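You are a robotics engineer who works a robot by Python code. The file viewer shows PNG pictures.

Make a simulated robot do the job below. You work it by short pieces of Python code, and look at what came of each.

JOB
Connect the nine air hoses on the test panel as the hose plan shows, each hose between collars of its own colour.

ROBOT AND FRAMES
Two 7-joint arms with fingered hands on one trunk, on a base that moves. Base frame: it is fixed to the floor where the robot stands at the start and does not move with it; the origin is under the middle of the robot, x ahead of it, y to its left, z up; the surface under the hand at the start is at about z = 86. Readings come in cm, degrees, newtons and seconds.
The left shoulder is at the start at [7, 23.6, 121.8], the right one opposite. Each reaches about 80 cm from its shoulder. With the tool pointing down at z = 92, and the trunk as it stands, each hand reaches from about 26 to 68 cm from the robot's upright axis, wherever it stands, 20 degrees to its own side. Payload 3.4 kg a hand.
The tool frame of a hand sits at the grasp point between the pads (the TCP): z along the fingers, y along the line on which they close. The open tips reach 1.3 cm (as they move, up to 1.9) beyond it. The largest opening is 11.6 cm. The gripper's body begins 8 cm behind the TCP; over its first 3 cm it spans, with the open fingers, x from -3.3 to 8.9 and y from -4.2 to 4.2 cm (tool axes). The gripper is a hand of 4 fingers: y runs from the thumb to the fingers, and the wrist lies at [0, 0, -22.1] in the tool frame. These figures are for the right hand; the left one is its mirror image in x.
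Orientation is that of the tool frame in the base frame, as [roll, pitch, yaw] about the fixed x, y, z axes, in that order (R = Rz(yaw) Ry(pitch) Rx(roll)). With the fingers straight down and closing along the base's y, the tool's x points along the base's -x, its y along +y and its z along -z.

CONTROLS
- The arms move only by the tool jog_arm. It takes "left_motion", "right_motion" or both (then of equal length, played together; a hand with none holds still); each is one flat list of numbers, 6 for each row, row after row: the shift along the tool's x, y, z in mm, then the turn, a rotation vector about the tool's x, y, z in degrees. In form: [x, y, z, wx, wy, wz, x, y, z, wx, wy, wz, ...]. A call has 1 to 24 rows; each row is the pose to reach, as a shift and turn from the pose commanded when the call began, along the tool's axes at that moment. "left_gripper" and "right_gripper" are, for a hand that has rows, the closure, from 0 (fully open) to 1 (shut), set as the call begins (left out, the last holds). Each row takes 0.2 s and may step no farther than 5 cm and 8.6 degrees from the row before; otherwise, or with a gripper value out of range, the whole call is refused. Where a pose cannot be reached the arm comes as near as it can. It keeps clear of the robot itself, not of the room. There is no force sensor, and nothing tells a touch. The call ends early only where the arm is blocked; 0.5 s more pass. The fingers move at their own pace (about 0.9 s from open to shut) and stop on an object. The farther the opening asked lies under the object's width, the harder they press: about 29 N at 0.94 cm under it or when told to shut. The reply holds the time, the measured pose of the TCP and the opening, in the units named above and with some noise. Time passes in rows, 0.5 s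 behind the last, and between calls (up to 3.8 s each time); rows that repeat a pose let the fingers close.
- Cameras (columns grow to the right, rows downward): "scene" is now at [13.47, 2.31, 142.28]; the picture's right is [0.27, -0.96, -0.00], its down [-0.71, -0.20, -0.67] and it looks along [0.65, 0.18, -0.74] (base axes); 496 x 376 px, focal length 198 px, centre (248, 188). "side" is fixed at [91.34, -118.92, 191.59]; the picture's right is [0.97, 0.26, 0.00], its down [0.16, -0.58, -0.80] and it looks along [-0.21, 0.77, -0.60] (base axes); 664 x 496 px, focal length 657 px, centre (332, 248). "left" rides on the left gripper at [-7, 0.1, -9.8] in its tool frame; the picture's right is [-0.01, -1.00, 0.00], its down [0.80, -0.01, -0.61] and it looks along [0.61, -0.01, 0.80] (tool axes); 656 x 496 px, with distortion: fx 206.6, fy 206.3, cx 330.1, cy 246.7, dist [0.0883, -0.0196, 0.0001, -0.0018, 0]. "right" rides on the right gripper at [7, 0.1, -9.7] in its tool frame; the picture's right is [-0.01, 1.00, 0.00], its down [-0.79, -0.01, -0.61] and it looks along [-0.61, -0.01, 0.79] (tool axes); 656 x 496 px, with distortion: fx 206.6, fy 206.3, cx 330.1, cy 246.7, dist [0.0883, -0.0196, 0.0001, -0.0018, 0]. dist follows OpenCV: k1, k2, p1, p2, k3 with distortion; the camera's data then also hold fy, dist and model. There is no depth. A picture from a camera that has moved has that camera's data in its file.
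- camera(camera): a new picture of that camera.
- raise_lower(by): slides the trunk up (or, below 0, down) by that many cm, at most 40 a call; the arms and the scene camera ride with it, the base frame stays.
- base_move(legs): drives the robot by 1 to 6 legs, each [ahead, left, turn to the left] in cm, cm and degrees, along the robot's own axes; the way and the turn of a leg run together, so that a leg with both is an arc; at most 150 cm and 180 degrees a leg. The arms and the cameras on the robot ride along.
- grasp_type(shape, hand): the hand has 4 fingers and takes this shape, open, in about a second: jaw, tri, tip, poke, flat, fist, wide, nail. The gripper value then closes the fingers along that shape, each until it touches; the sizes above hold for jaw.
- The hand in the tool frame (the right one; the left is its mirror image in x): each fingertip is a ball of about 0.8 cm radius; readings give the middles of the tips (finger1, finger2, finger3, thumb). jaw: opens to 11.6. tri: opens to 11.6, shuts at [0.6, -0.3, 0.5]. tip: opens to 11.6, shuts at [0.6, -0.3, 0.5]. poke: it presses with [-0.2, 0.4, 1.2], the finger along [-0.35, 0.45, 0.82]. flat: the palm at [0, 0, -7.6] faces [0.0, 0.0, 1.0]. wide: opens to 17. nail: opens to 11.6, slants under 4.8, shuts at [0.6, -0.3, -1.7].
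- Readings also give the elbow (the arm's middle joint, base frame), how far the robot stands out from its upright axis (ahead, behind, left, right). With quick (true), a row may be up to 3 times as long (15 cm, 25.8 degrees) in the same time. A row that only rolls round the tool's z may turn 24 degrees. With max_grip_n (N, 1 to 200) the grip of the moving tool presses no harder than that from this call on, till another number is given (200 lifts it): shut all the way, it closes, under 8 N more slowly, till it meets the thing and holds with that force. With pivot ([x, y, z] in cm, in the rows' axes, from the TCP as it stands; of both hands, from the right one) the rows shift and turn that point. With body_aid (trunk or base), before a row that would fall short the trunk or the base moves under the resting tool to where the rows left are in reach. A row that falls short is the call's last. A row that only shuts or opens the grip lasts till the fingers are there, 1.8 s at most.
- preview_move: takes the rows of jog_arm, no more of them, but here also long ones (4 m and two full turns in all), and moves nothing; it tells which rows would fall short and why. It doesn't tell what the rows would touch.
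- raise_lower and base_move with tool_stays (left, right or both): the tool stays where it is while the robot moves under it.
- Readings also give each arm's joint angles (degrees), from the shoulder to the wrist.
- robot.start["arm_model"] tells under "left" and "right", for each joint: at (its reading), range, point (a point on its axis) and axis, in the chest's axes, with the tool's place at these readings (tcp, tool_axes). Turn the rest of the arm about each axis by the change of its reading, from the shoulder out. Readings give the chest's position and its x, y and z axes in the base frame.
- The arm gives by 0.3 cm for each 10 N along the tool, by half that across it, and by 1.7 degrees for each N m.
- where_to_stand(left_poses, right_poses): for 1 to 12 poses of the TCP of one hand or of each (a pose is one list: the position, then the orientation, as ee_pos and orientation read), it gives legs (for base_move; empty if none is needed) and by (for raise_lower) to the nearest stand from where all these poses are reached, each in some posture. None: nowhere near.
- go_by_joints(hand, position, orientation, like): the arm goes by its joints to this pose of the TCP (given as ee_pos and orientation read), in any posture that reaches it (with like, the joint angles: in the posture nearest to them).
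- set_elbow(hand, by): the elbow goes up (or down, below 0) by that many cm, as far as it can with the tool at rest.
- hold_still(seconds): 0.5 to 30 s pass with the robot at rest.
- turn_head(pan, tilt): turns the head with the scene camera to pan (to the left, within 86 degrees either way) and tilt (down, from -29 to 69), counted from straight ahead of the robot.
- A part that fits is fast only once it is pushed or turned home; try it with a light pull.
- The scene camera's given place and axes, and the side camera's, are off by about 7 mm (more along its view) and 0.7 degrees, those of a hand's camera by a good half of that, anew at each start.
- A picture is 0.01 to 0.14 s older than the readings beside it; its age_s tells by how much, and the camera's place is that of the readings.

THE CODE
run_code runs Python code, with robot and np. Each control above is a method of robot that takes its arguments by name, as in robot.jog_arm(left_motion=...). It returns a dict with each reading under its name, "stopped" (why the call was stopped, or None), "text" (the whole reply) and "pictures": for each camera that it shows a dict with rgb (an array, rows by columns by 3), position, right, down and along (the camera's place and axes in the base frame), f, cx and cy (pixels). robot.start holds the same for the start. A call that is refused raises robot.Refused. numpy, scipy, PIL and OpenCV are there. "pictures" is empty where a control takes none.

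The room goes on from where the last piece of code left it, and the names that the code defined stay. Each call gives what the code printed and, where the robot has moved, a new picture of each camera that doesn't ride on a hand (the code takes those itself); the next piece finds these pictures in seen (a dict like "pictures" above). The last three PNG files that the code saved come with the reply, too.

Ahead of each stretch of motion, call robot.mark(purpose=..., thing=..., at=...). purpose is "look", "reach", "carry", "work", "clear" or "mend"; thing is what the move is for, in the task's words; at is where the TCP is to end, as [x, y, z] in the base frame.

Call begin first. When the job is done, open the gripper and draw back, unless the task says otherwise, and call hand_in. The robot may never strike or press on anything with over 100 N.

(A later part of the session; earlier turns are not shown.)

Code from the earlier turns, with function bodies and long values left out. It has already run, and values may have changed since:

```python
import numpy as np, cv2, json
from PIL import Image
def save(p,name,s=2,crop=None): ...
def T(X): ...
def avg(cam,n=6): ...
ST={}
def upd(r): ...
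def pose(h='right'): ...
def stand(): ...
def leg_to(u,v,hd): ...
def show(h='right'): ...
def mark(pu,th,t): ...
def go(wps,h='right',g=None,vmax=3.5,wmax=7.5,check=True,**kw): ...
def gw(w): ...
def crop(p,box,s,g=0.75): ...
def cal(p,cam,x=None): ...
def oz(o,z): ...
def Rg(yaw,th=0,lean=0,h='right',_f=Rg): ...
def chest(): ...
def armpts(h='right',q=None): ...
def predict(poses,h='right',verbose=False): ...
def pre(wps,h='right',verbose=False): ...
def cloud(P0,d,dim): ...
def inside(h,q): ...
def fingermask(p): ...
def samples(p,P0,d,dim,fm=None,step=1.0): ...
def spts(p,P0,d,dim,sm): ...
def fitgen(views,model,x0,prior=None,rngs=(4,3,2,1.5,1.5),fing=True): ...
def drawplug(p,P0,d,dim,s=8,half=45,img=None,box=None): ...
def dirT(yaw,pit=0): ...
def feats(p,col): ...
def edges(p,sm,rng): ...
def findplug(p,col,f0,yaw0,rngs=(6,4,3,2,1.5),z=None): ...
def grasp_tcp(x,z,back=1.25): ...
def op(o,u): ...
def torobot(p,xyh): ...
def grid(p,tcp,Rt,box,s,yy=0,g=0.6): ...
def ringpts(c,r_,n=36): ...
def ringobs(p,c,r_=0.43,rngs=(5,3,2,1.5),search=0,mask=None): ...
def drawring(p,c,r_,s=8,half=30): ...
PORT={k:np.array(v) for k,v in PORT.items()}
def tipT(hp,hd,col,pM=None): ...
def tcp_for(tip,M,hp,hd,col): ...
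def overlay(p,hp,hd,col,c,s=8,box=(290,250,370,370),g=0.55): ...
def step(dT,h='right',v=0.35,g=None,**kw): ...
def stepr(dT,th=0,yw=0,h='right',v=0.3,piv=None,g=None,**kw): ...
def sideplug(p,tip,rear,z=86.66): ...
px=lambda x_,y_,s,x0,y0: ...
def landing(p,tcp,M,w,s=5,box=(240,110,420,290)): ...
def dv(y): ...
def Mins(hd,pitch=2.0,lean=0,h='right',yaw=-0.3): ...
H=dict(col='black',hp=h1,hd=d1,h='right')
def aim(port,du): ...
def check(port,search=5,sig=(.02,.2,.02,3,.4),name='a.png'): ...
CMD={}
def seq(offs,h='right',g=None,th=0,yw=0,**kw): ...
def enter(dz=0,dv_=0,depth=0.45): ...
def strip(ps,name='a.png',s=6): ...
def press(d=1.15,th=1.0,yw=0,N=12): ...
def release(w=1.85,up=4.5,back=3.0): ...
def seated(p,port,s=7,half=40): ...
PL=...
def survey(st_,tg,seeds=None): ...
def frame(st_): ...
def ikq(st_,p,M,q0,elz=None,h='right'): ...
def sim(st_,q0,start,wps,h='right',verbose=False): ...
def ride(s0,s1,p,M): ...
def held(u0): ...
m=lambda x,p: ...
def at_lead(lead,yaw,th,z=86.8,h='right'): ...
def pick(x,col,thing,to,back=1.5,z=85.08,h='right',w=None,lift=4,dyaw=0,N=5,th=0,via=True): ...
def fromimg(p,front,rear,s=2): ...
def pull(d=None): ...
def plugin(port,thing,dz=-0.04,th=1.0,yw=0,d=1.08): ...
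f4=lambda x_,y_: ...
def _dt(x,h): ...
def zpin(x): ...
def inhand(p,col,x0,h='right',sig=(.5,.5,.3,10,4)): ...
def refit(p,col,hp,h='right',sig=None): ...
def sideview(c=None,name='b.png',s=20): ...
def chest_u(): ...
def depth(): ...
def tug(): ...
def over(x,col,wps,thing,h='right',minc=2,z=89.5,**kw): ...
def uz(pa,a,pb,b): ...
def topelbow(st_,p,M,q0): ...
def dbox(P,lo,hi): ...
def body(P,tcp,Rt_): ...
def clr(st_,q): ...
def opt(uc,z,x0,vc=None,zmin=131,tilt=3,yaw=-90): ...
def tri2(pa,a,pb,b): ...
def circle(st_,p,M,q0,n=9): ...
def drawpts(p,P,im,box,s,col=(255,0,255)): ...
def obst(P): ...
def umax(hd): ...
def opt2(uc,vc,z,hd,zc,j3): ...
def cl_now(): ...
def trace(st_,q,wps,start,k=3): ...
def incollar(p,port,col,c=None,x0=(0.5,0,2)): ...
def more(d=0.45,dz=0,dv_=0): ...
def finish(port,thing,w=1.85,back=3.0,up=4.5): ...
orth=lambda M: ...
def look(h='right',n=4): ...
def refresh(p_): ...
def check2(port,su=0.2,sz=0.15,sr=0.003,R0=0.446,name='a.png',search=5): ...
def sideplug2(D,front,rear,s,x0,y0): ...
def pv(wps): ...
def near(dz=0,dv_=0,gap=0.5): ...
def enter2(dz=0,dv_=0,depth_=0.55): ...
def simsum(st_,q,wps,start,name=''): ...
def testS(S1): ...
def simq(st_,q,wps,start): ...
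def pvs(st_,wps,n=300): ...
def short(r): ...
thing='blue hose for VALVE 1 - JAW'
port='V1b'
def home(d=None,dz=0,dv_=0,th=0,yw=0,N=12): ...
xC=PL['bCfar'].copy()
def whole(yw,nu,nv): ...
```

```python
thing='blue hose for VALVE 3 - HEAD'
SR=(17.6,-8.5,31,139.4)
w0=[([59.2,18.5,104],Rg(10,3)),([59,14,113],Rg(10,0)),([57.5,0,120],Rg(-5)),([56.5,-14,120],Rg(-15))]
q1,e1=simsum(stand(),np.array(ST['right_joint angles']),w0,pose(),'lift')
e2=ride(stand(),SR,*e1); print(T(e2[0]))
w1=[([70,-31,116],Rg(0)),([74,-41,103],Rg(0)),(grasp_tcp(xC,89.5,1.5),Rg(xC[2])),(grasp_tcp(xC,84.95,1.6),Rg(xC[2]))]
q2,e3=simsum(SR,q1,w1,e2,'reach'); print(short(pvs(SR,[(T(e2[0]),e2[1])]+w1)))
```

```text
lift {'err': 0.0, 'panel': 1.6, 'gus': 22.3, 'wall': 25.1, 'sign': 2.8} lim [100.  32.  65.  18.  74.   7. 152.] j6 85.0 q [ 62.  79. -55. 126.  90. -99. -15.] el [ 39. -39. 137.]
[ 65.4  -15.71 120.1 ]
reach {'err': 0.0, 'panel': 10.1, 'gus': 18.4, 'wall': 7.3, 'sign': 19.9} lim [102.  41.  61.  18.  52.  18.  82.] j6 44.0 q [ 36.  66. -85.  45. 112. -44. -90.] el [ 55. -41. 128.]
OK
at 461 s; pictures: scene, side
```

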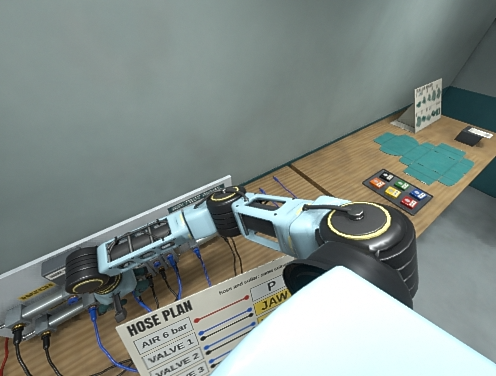

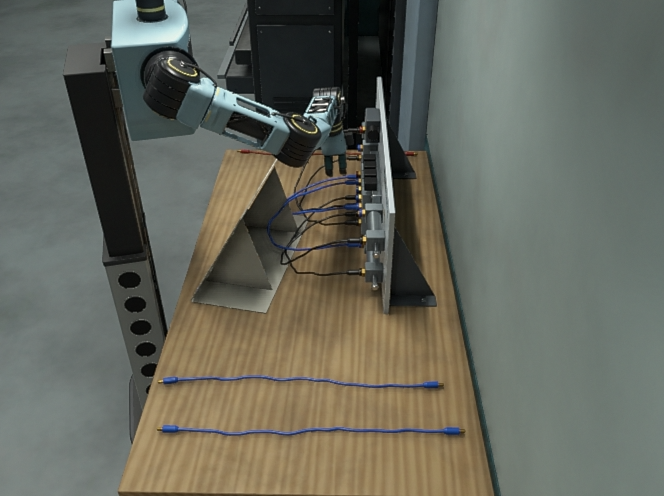

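```python
mark('reach',thing,grasp_tcp(xC,85.1,1.5))
r=go(w0,g=gw(1.9),max_grip_n=200); show()
if r is not None:
    r=upd(robot.base_move(legs=[leg_to(*SR[:3])])); print(r['stopped']); show()
    if not r['stopped']:
        x=over(xC.copy(),'blue',w1[:2],thing,minc=0.5); print(cl_now())
```

```text
t 465.1 right tcp(T) [ 56.54 -13.94 120.01] w 1.86 q [ 70.  81. -63. 127.  92. -98. -14.] el [ 39. -39. 138.] stand [ 12.6   6.2  14.8 139.2]
None
t 467.2 right tcp(T) [ 65.45 -16.24 119.85] w 1.86 q [ 70.  81. -63. 127.  92. -98. -14.] el [ 56. -45. 138.] stand [ 17.8  -8.9  30.4 139.4]
(array([19.89, 16.01]), array([ 40.,  68., -93.,  49., 113., -41., -88.]), np.float64(0.0))
t 471.2 right tcp(T) [ 76.58 -44.13  89.64] w 1.86 q [ 44.  78. -92.  63. 106. -44. -80.] el [ 54. -45. 133.] stand [ 17.8  -8.9  30.4 139.3]
plug [ 80.2  -44.2    2.51] rms 0.25
{'panel': 18.9, 'gus': 24.8, 'wall': 8.1, 'sign': 21.6}
at 471 s; pictures: scene, side, a.png
```

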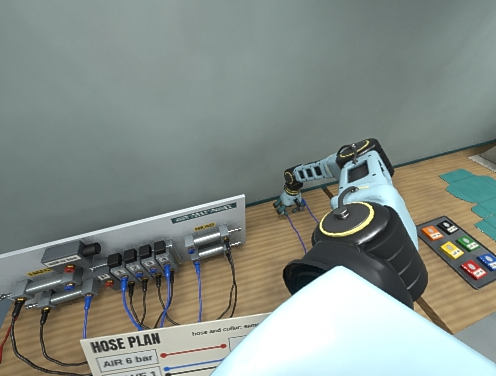

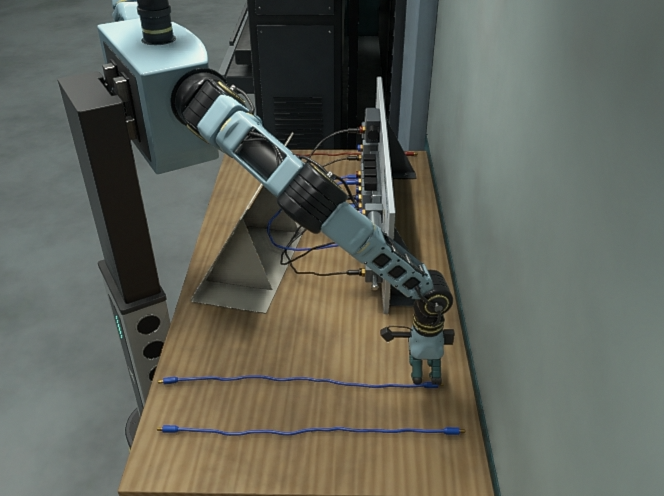

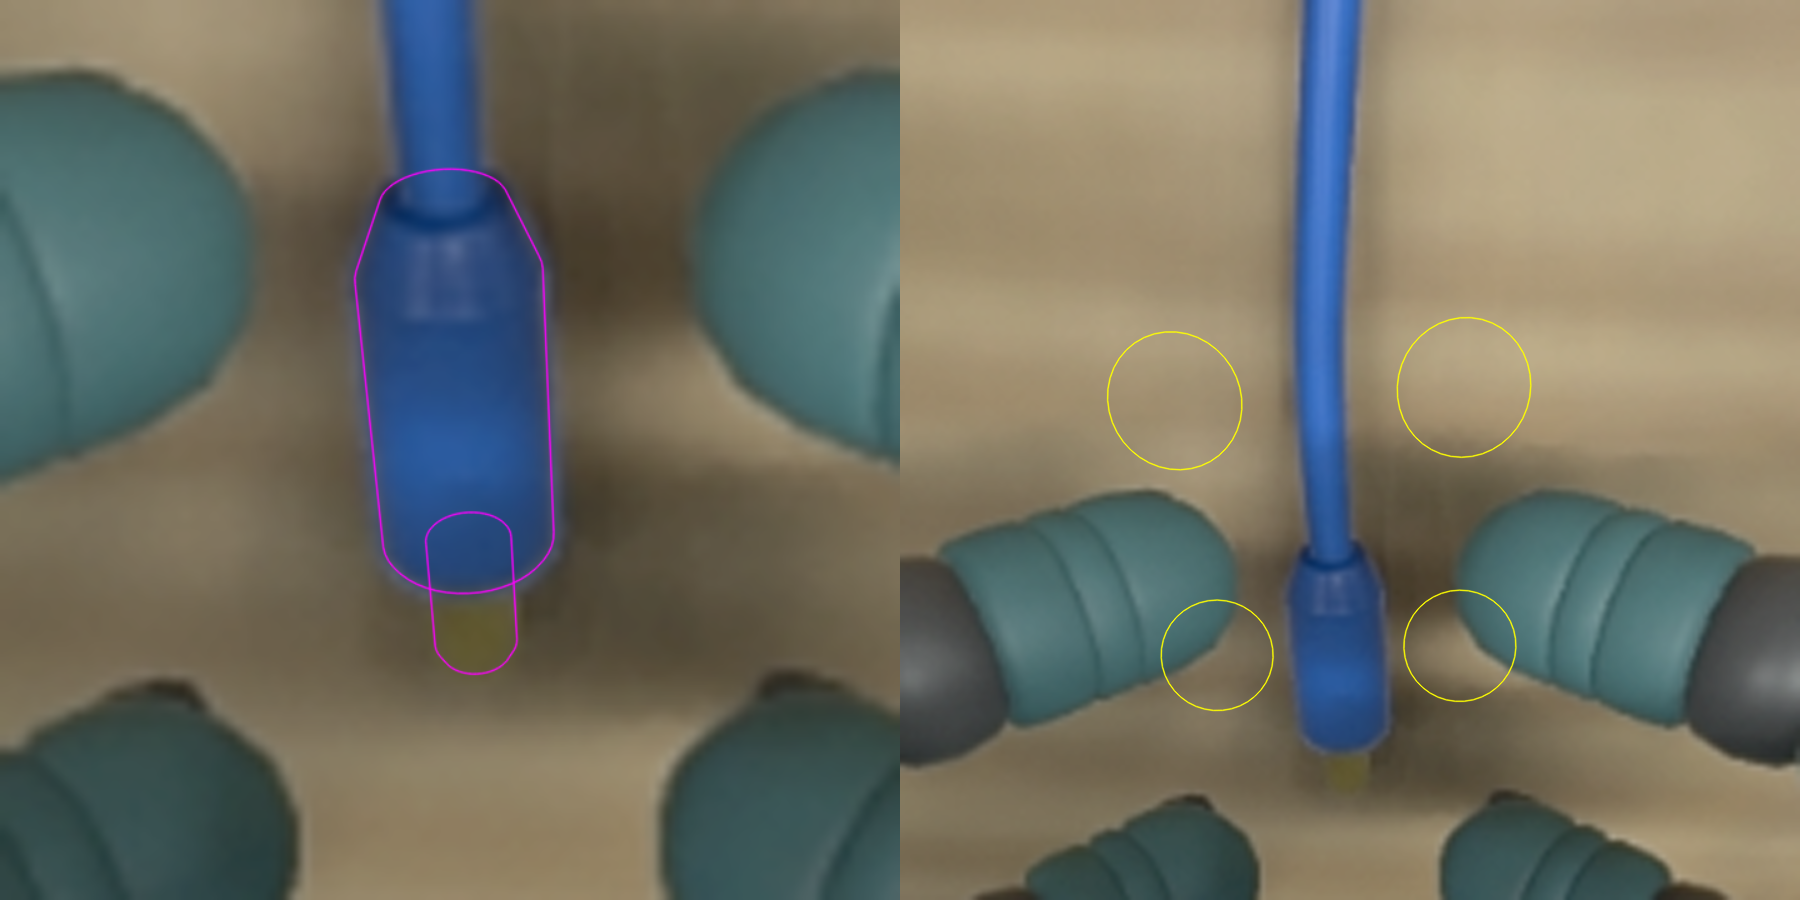

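```python
pick(x,'blue',thing,PORT['HEADb']+[-4.5,0,-1.6],back=1.62,z=84.95); show()
```

```text
down err [0.05 0.22 0.28]
[[1.93, 1.01, -1.66], [-1.95, 1.36, -1.82], [-1.88, -1.35, -1.86], [1.88, -0.81, -1.69]]
[[1.96, 0.84, -1.72], [-1.89, 1.22, -1.87], [-1.9, -1.32, -1.84], [1.88, -0.81, -1.69]]
inhand [-3.33  0.06 -1.44 -1.33 -3.63] rms 0.18
t 476.0 right tcp(T) [ 76.63 -44.13  89.1 ] w 0.35 q [ 46.  77. -96.  62. 108. -43. -84.] el [ 55. -45. 133.] stand [ 17.8  -8.9  30.4 139.3]
at 476 s; pictures: scene, side, a.png
```

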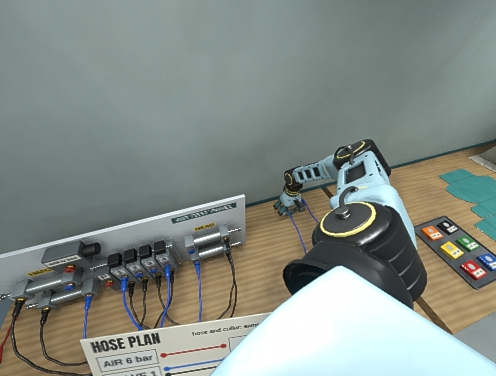

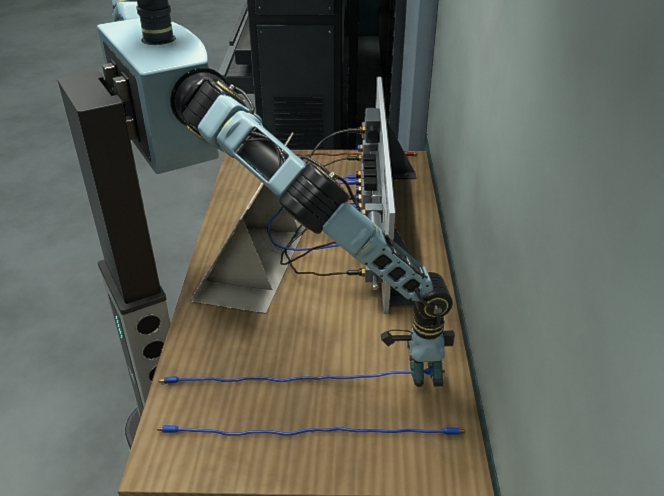

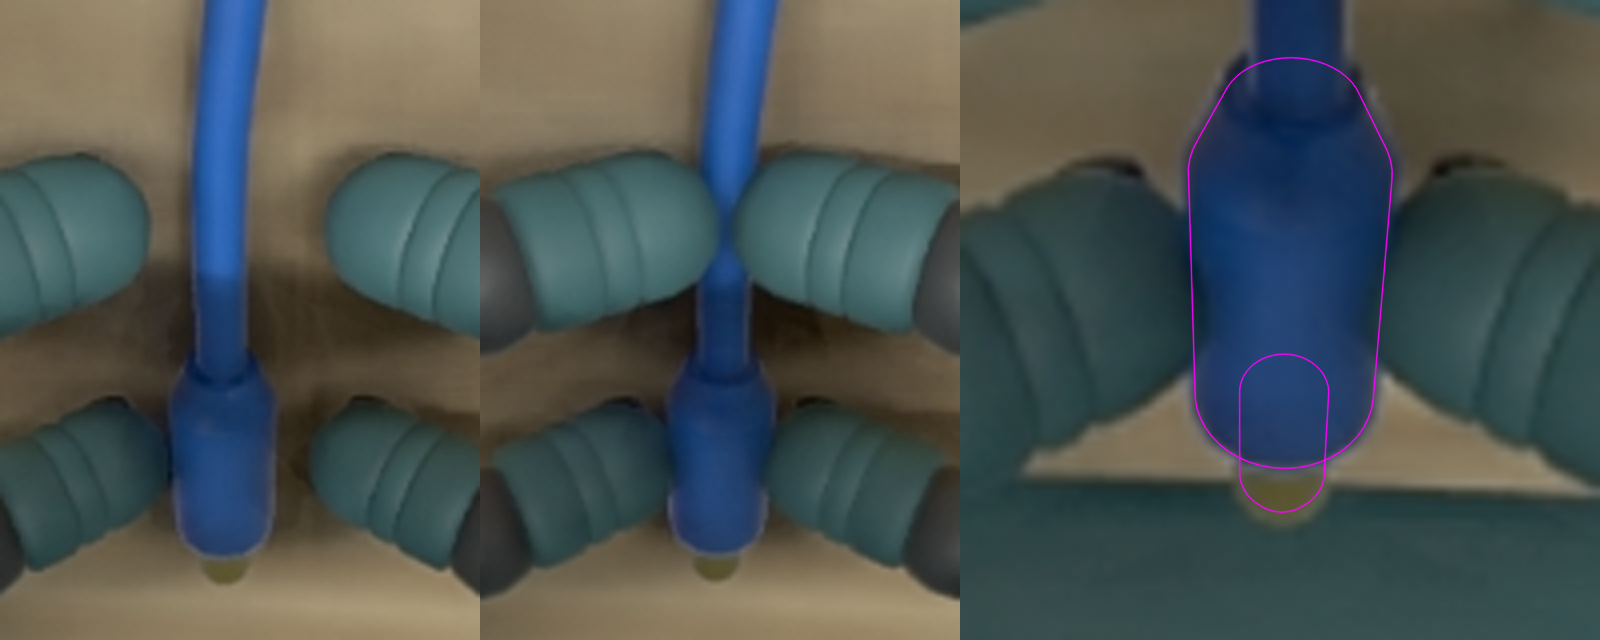

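```python
w2=[([74,-43,101],Rg(8)),([70,-35,113],Rg(22)),([65.5,-20,118.5],Rg(38))]
q3,e4=simsum(stand(),np.array(ST['right_joint angles']),w2,pose(),'back')
S1=(13,4.5,15,139.4); e5=ride(stand(),S1,*e4); print(T(e5[0]))
r=go(w2,vmax=3.2); show()
if r is not None:
    r=upd(robot.base_move(legs=[leg_to(*S1[:3])])); print(r['stopped']); show()
    D=cal(avg('side',8),'side'); Image.fromarray(crop(D,(150,120,420,420),3,0.8)).save('a.png')
    p=look(); hp,hd,i1=inhand(p,'blue',H['hp']); save(p,'b.png')
```

```text
back {'err': 0.0, 'panel': 9.5, 'gus': 17.9, 'wall': 7.8, 'sign': 21.7} lim [103.  40.  52.  16.  59.  22.  90.] j6 45.0 q [ 67.  88. -64. 128.  91. -93. -58.] el [ 52. -48. 139.]
[ 56.03 -18.93 118.63]
t 479.9 right tcp(T) [ 65.78 -19.89 118.27] w 0.33 q [ 64.  89. -61. 129.  92. -92. -58.] el [ 53. -47. 139.] stand [ 17.8  -8.9  30.4 139.2]
None
t 482.1 right tcp(T) [ 56.23 -19.43 118.16] w 0.33 q [ 64.  90. -61. 129.  92. -92. -58.] el [ 36. -43. 139.] stand [ 13.3   4.2  14.8 139.2]
inhand [-3.29  0.07 -1.44 -1.37 -3.63] rms 0.35
at 482 s; pictures: scene, side, a.png, b.png
```

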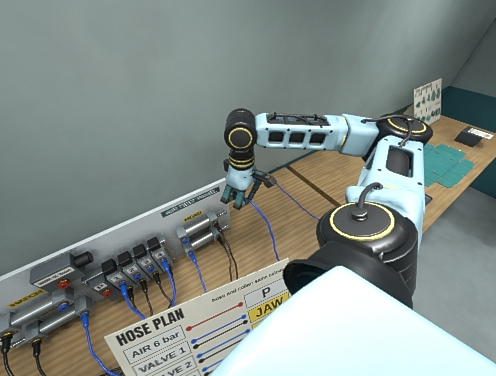

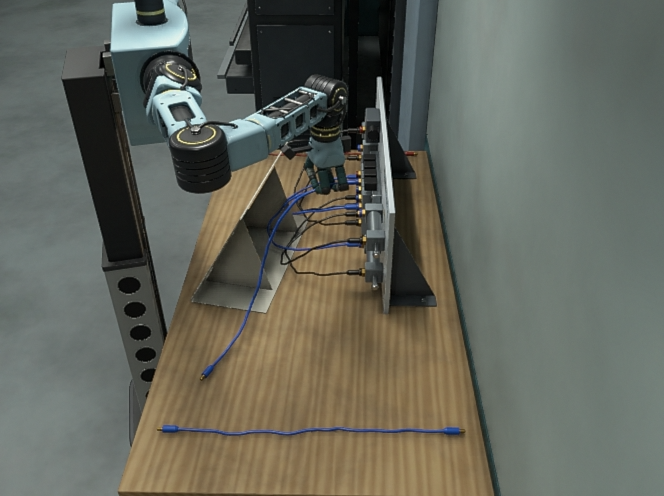

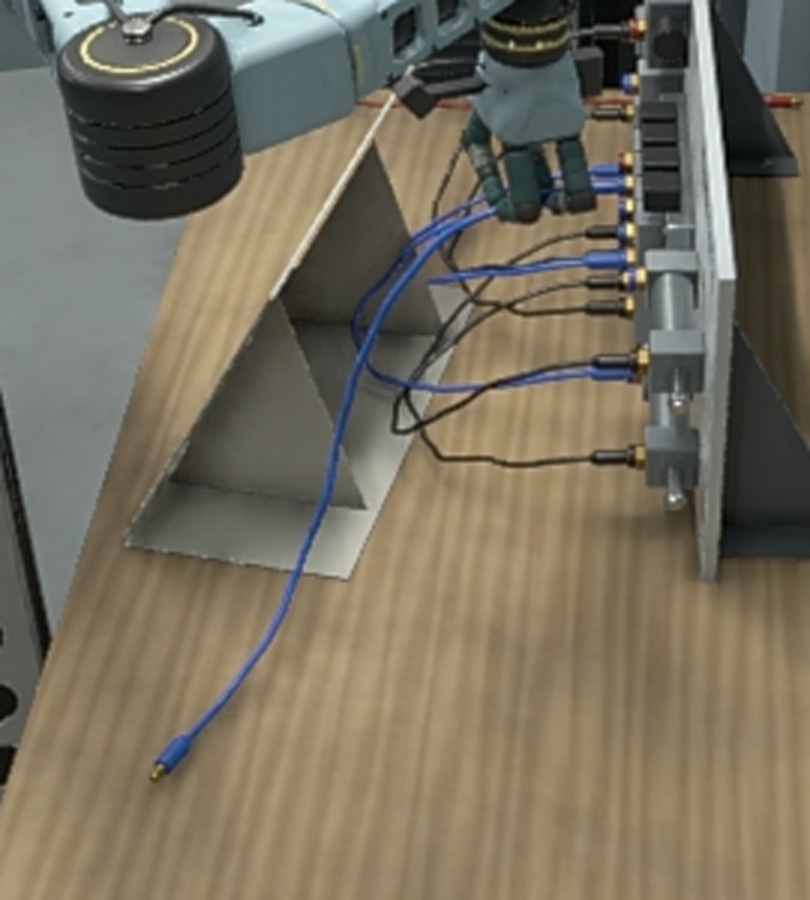

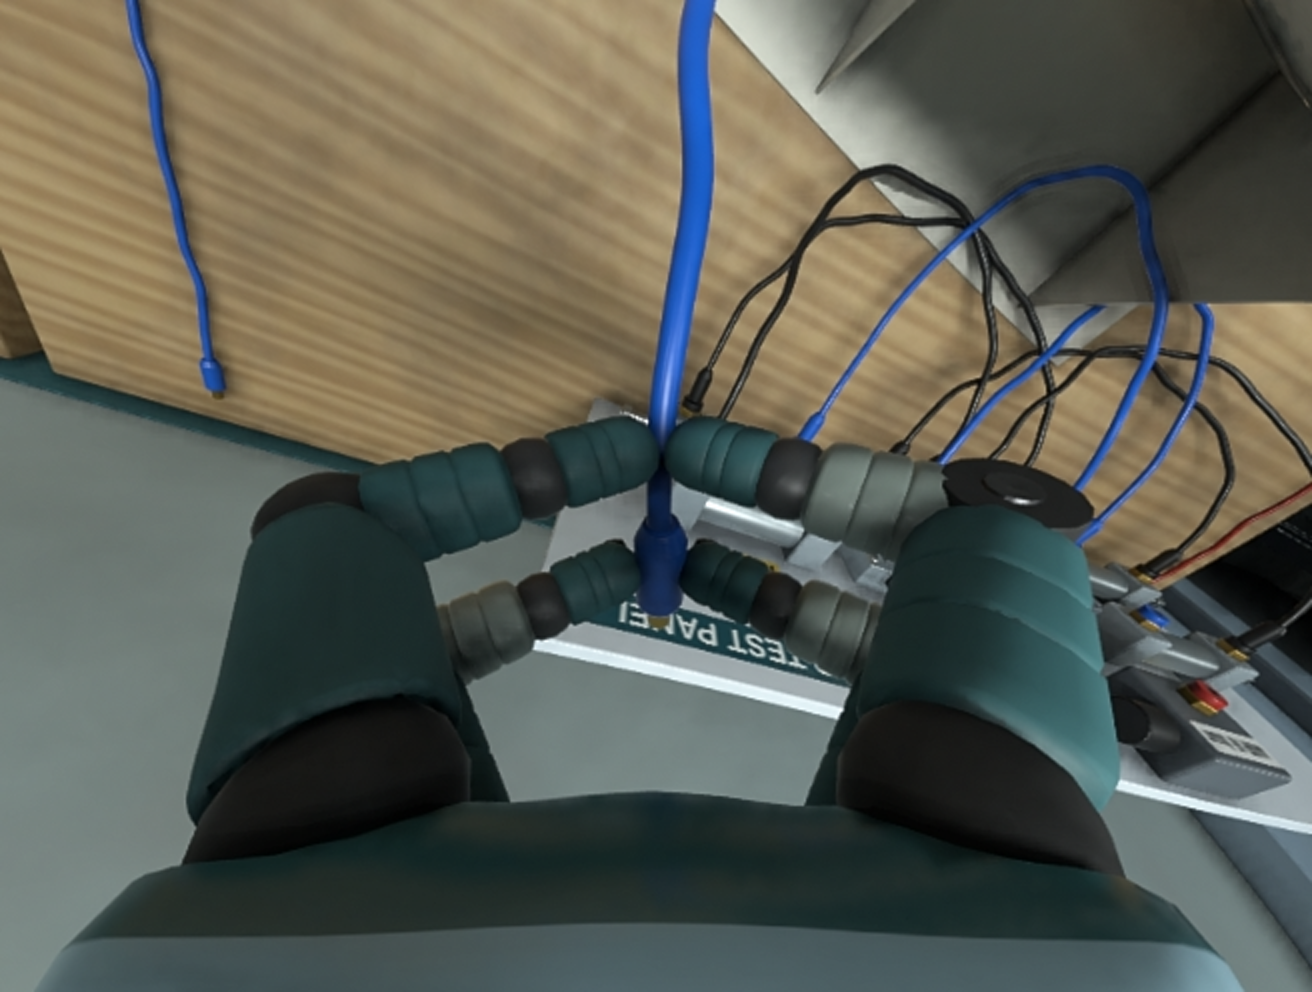

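```python
port='HEADb'; H['hp'],H['hd']=hp,hd; H['M']=Mins(H['hd'],1.5)
mark('carry',thing,aim(port,-1.5))
w3=[([56.5,-9,110.5],Rg(16,2)),(aim(port,-2.6)+[0,-0.5,2.2],Rg(4,5)),(aim(port,-1.6),H['M'])]
simsum(stand(),np.array(ST['right_joint angles']),w3,pose(),port)
r=go(w3,vmax=2.8); show(); check2(port); sideview()
```

```text
hand yaw,tilt [1.07 5.14]
HEADb {'err': 0.0, 'panel': 3.1, 'gus': 14.6, 'wall': 27.6, 'sign': 5.3} lim [107.  61.  70.  15.  75.  23. 117.] j6 82.0 q [ 51.  47. -77. 110.  55. -82. -15.] el [ 46. -30. 127.]
t 485.8 right tcp(T) [ 58.35  -1.92 100.01] w 0.37 q [ 51.  48. -77. 111.  55. -82. -14.] el [ 47. -31. 127.] stand [ 13.3   4.2  14.8 139.2]
inhand [-3.28  0.06 -1.43 -1.52 -3.88] rms 0.31
ring at fixed u [ 64.25  -1.85 101.36] r 0.458 w 0.95 -> ring [ 63.95  -1.86 101.52] tip-ring [-1.39  0.    0.17] dir [ 1.   -0.01  0.02]
at 486 s; pictures: scene, side, a.png, b.png
```

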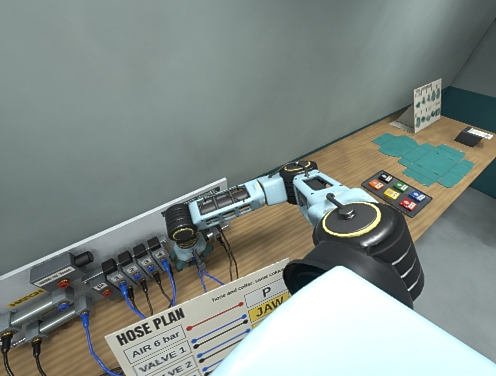

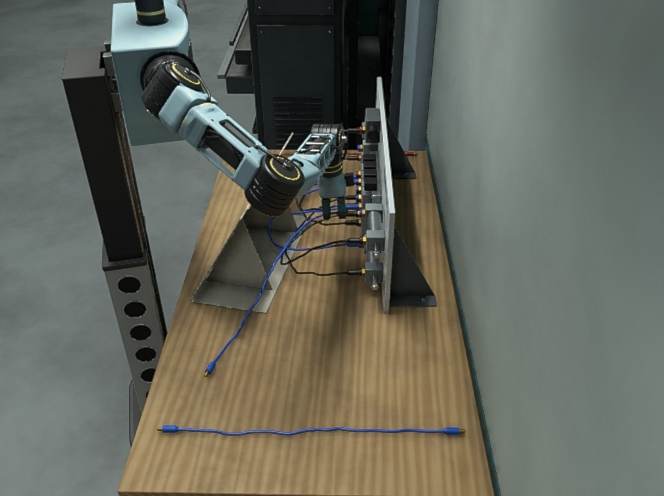

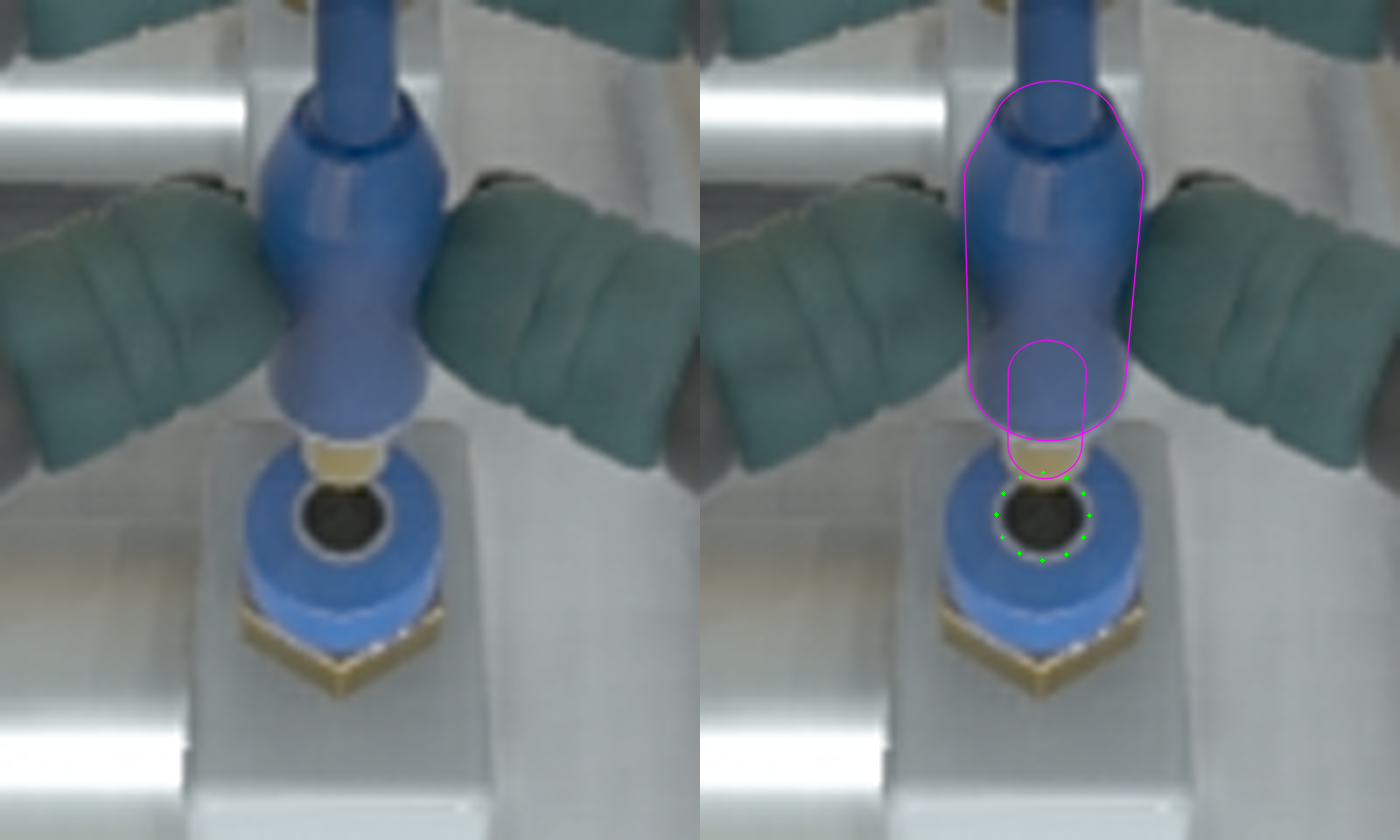

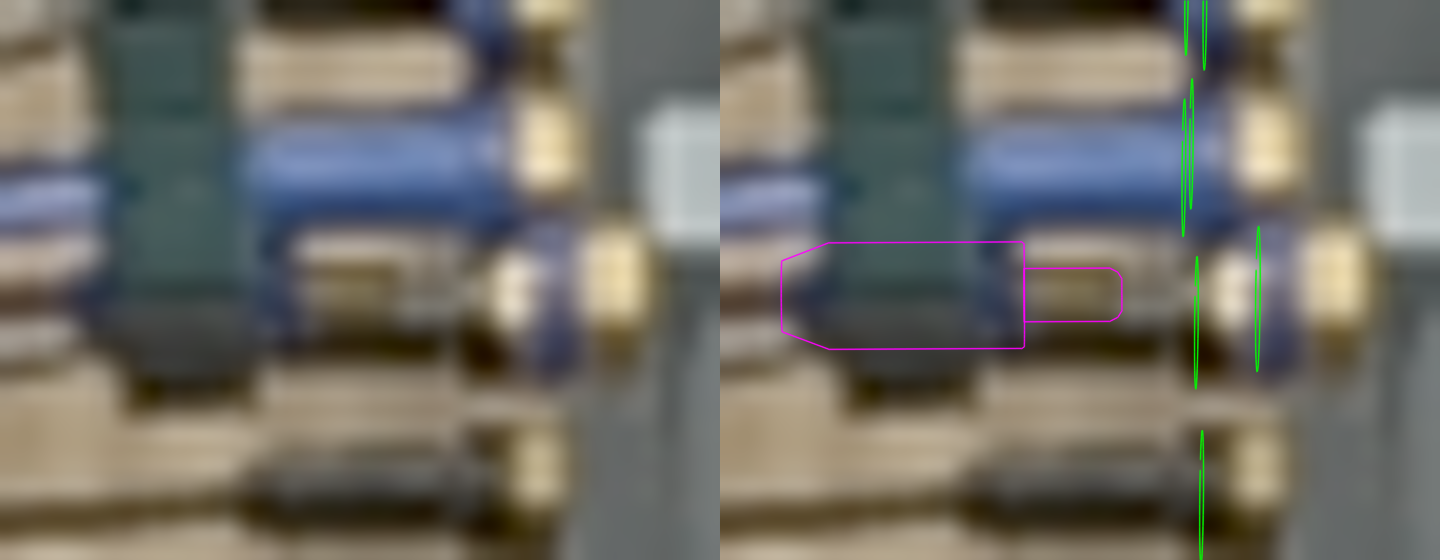

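```python
def setu(u):
    o=T(H['view']['position']); H['c']=o+(H['c']-o)*(u-o[0])/(H['c'][0]-o[0]); print('ring',H['c'])
setu(64.13); mark('work',thing,aim(port,1.2)); near(dz=0.0,gap=0.4); sideview()
```

```text
ring [ 64.13  -1.86 101.42]
lag [ 0.05 -0.14  0.1 ] sum [-0.4  -0.09 -0.19] rot [ 0.15 -0.1   0.06] tcp [59.33 -1.82 99.58]
ring [ 64.13  -1.71 101.62] r 0.45 w 0.64 tip-ring [-0.26 -0.01 -0.34]
at 487 s; pictures: scene, side, a.png, b.png
```

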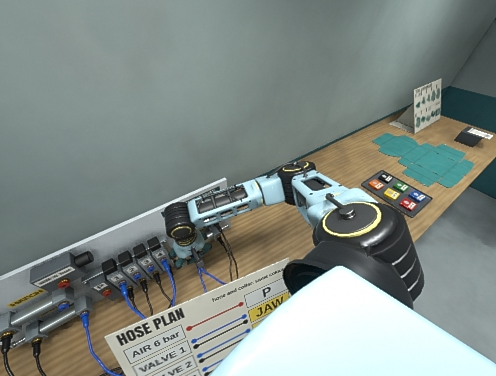

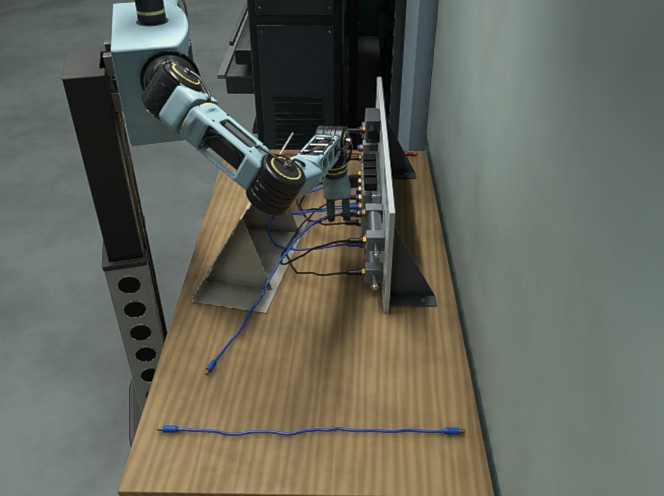

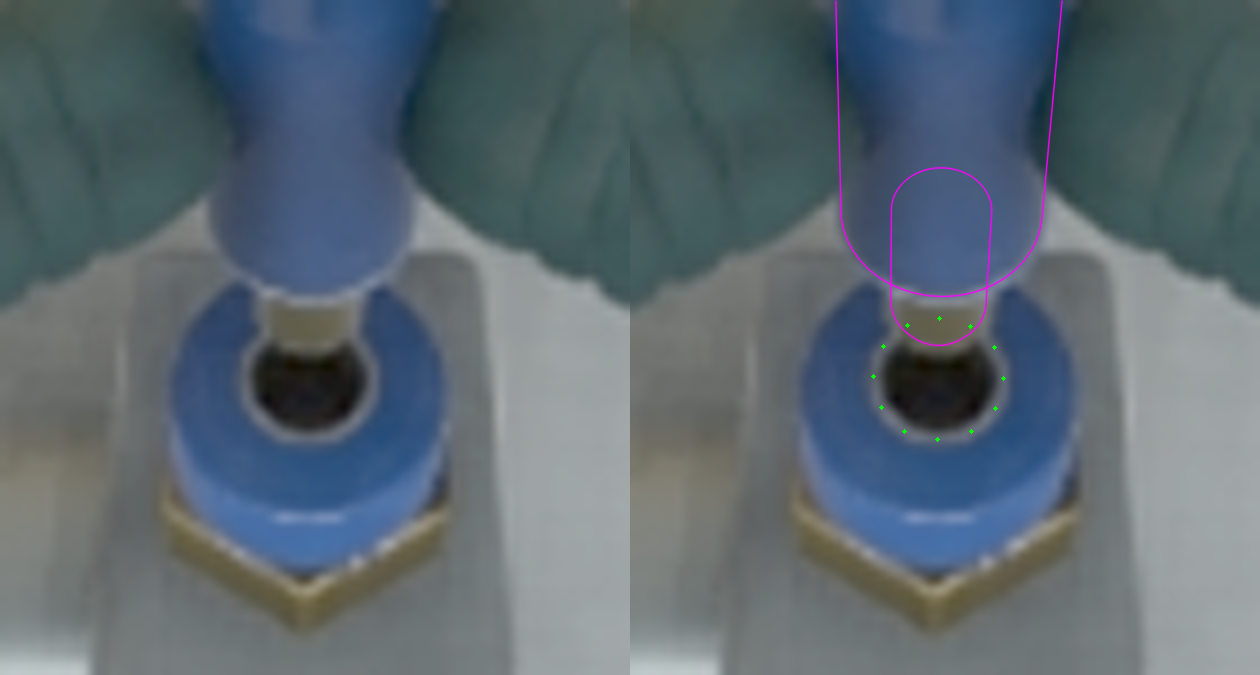

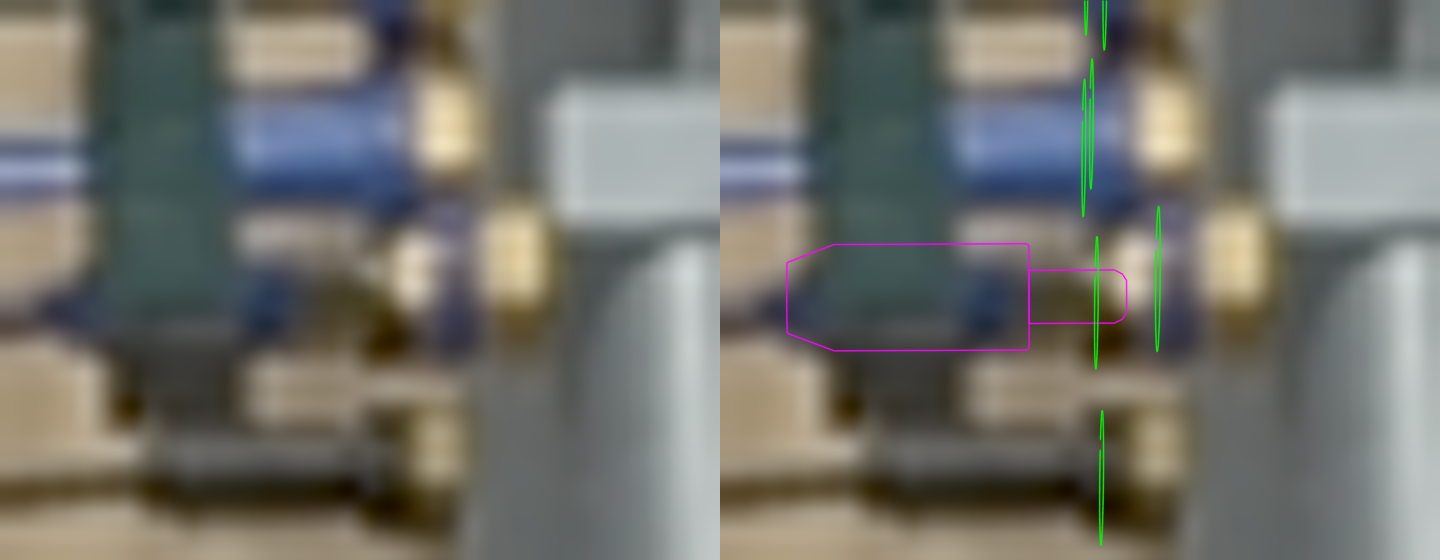

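```python
def enter3(gap,dv_,dz,depth_=0.55):
    h=H['h']; CMD['lag']=np.zeros(3); H['cu']=chest_u(); H['c']=tipT(H['hp'],H['hd'],H['col'],pose(h))+[gap,dv_,dz]
    seq([[gap*0.2,dv_,dz+0.03],[gap*0.65,dv_,dz+0.04],[gap+0.15,dv_,dz-0.01],[gap+depth_,dv_,dz-0.02]],h)
    H['v1']=look(h); print('depth',depth(),'trunk',chest_u()-H['cu']); strip([H['view'],H['v1']])
enter3(0.43,0.0,0.28)
```

```text
lag [0.36 0.03 0.01] sum [0.36 0.03 0.01] rot [-0.08 -0.22 -0.07] tcp [60.14 -1.85 99.79]
depth 0.19784923021691725 trunk -0.054059937888229825
at 488 s; pictures: scene, side, a.png
```

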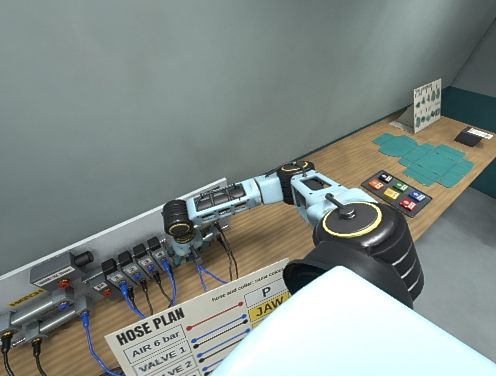

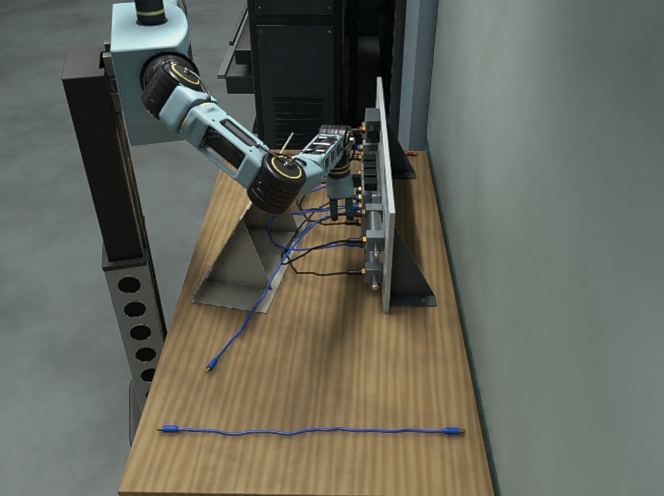

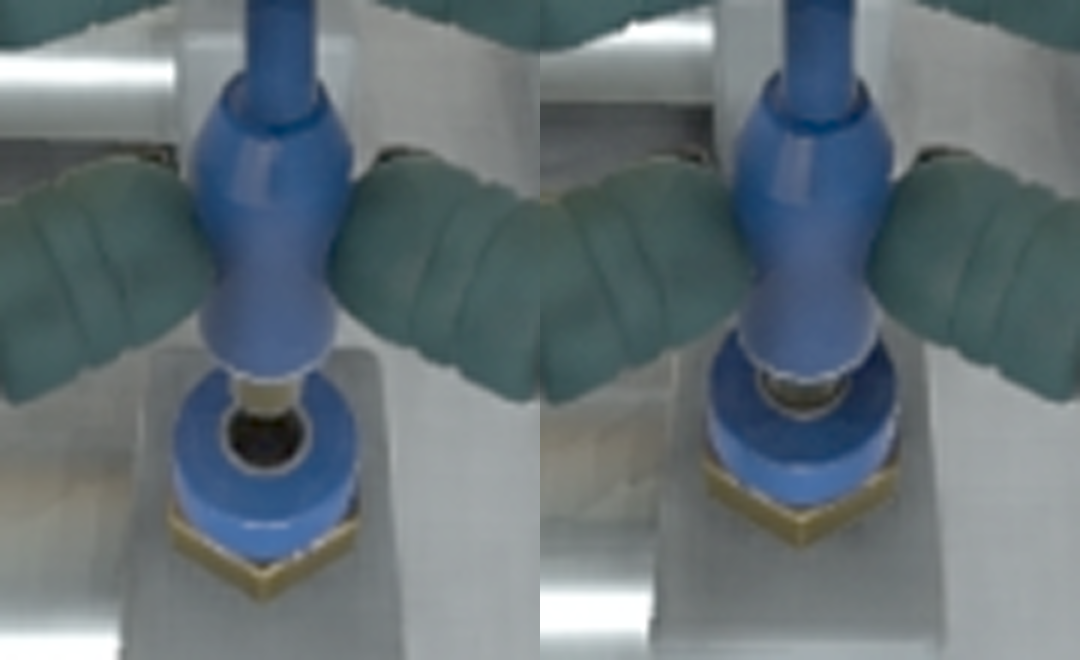

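```python
home(d=1.5,dv_=-0.03)
```

```text
lag [ 0.45 -0.06 -0.15] sum [ 0.81 -0.03 -0.14] rot [-0.07 -0.28 -0.1 ] tcp [61.2  -1.88 99.94]
depth 1.24 trunk -0.51
at 490 s; pictures: scene, side, a.png
```

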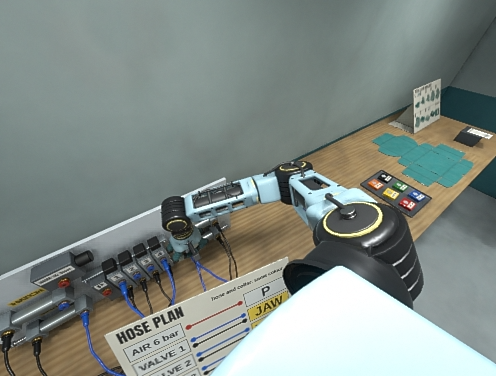

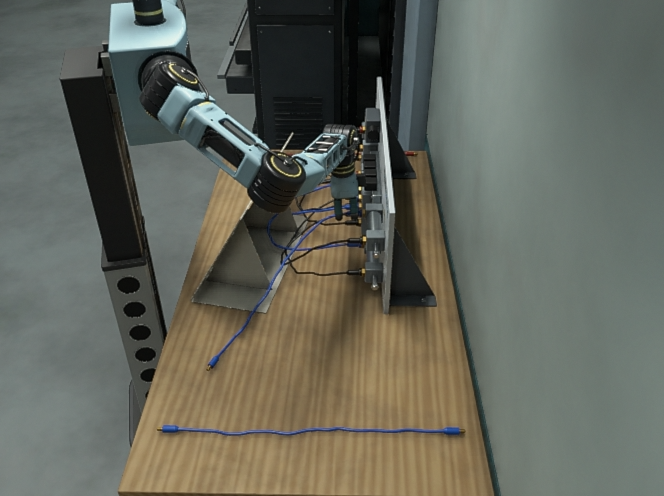

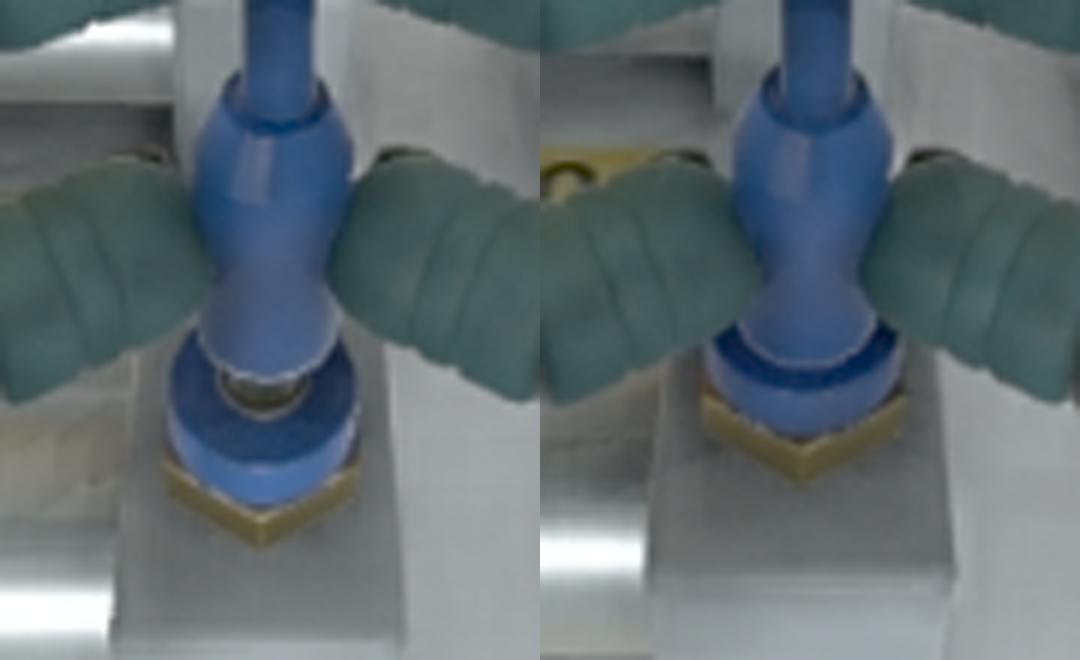

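```python
ok=finish(port,thing,w=1.8,back=2.5,up=4.5)
D=cal(avg('side',10),'side'); Image.fromarray(crop(D,(170,320,270,400),10,0.7)).save('b.png')
```

```text
lag [-1.13  0.19  0.15] sum [-0.32  0.16  0.01] rot [-0.08  0.14  0.22] tcp [60.99 -2.01 99.77]
gave 0.3 trunk 0.22
True
t 492.7 right tcp(T) [ 58.12  -1.85 104.33] w 1.79 q [ 54.  50. -73. 116.  59. -88. -13.] el [ 47. -31. 128.] stand [ 13.3   4.2  14.8 139.2]
at 493 s; pictures: scene, side, a.png, b.png
```

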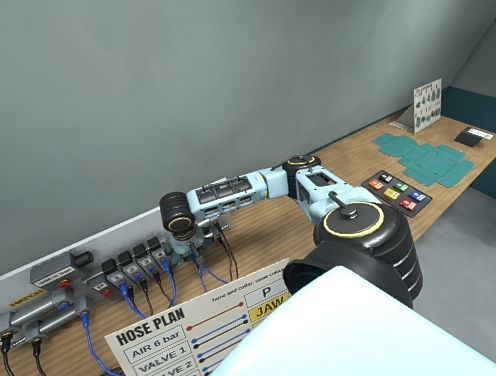

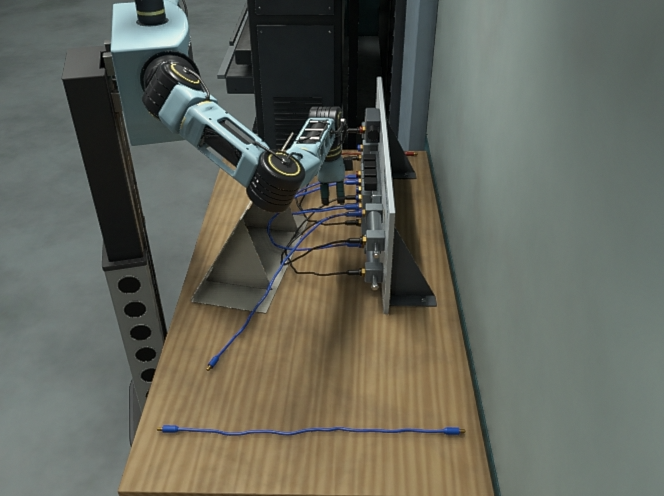

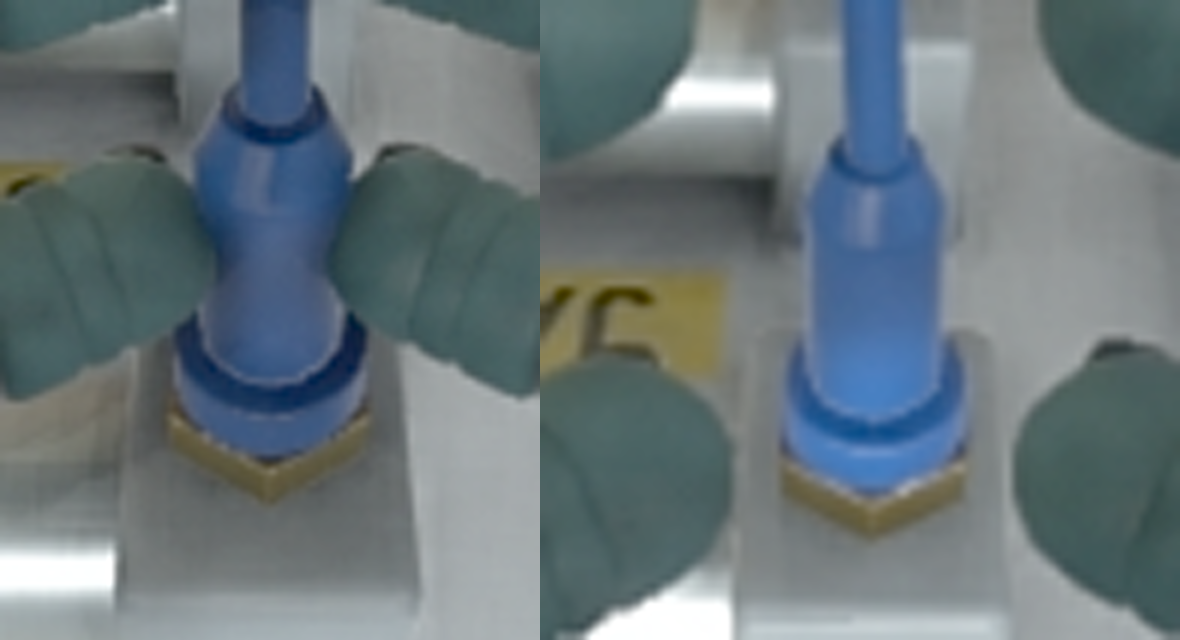

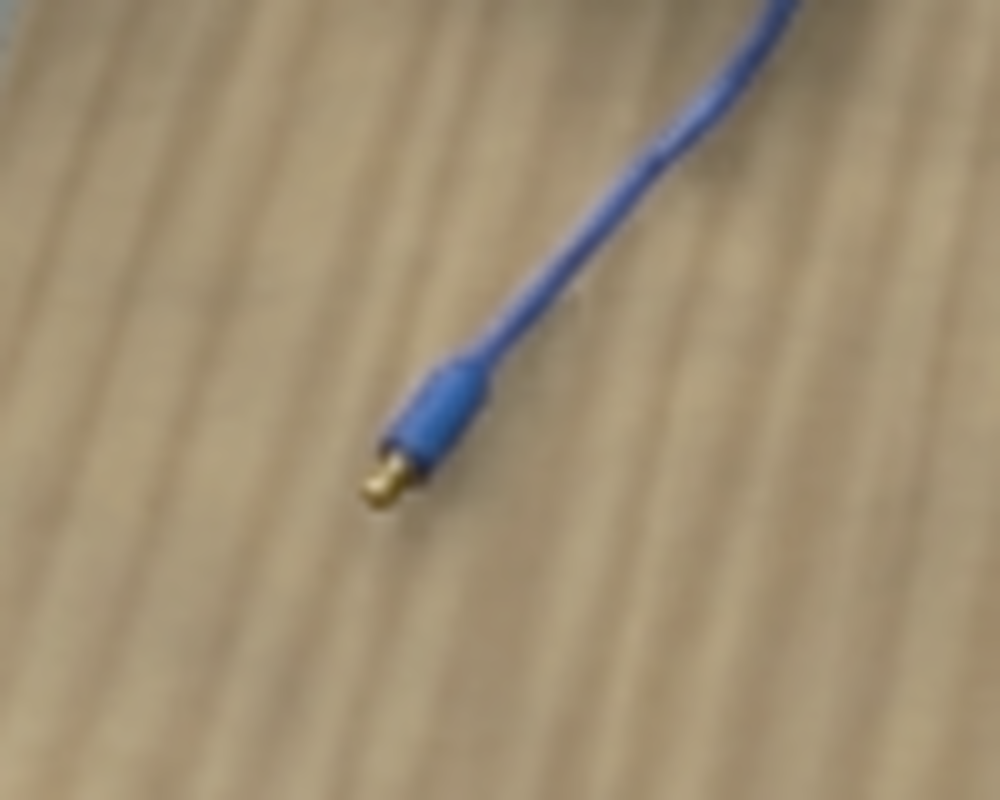

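```python
PORT['HEADb']=np.array([64.2,-1.8,101.55])
x=sideplug2(D,(402,462),(480,362),10,170,320); print(x)
wr=[([57.3,-10,107],Rg(-15,2)),([55,-25,104.5],Rg(-52)),([46,-35,97],Rg(-90)),([37,-37.5,92],Rg(x[2]+10))]
wd=[(grasp_tcp(x,89.5,1.5),Rg(x[2])),(grasp_tcp(x,84.95,1.6),Rg(x[2]))]
wc=[(grasp_tcp(x,89,1.6),Rg(x[2])),([43,-39,94],Rg(-110)),([55,-33,103],Rg(-75)),([58.5,-20,115],Rg(-25)),([59,-4,121],Rg(22)),([59,8,118],Rg(40)),([58,11,102],Rg(20,4)),([60.5,11,96],Rg(0,7))]
s_=short(pvs(stand(),wr+wd+wc)); print(s_)
q1,e1=simsum(stand(),np.array(ST['right_joint angles']),wr+wd,pose(),'reach')
if s_=='OK': x=over(x,'blue',wr,thing,minc=0.5,g=gw(1.9),max_grip_n=200); print(cl_now())
```

```text
[  31.54  -39.48 -112.47]
OK
reach {'err': 0.0, 'panel': 3.4, 'gus': 12.4, 'wall': 27.5, 'sign': 6.3} lim [100.  39.  10.  20.  86.  27.  57.] j6 19.0 q [  51.   91. -137.  109.   12.  -19.  115.] el [ 33. -43. 137.]
(array([11.5 , 14.02]), array([  54.,   92., -140.,  110.,   11.,  -19.,  115.]), np.float64(0.0))
t 497.2 right tcp(T) [ 32.7  -36.24  89.76] w 1.81 q [  42.  104. -124.  120.   24.  -22.   97.] el [ 29. -44. 141.] stand [ 13.3   4.2  14.8 139. ]
plug [  31.67  -39.54 -110.54] rms 0.15
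{'panel': 28.8, 'gus': 36.9, 'wall': 51.4, 'sign': 8.8}
at 497 s; pictures: scene, side, a.png
```

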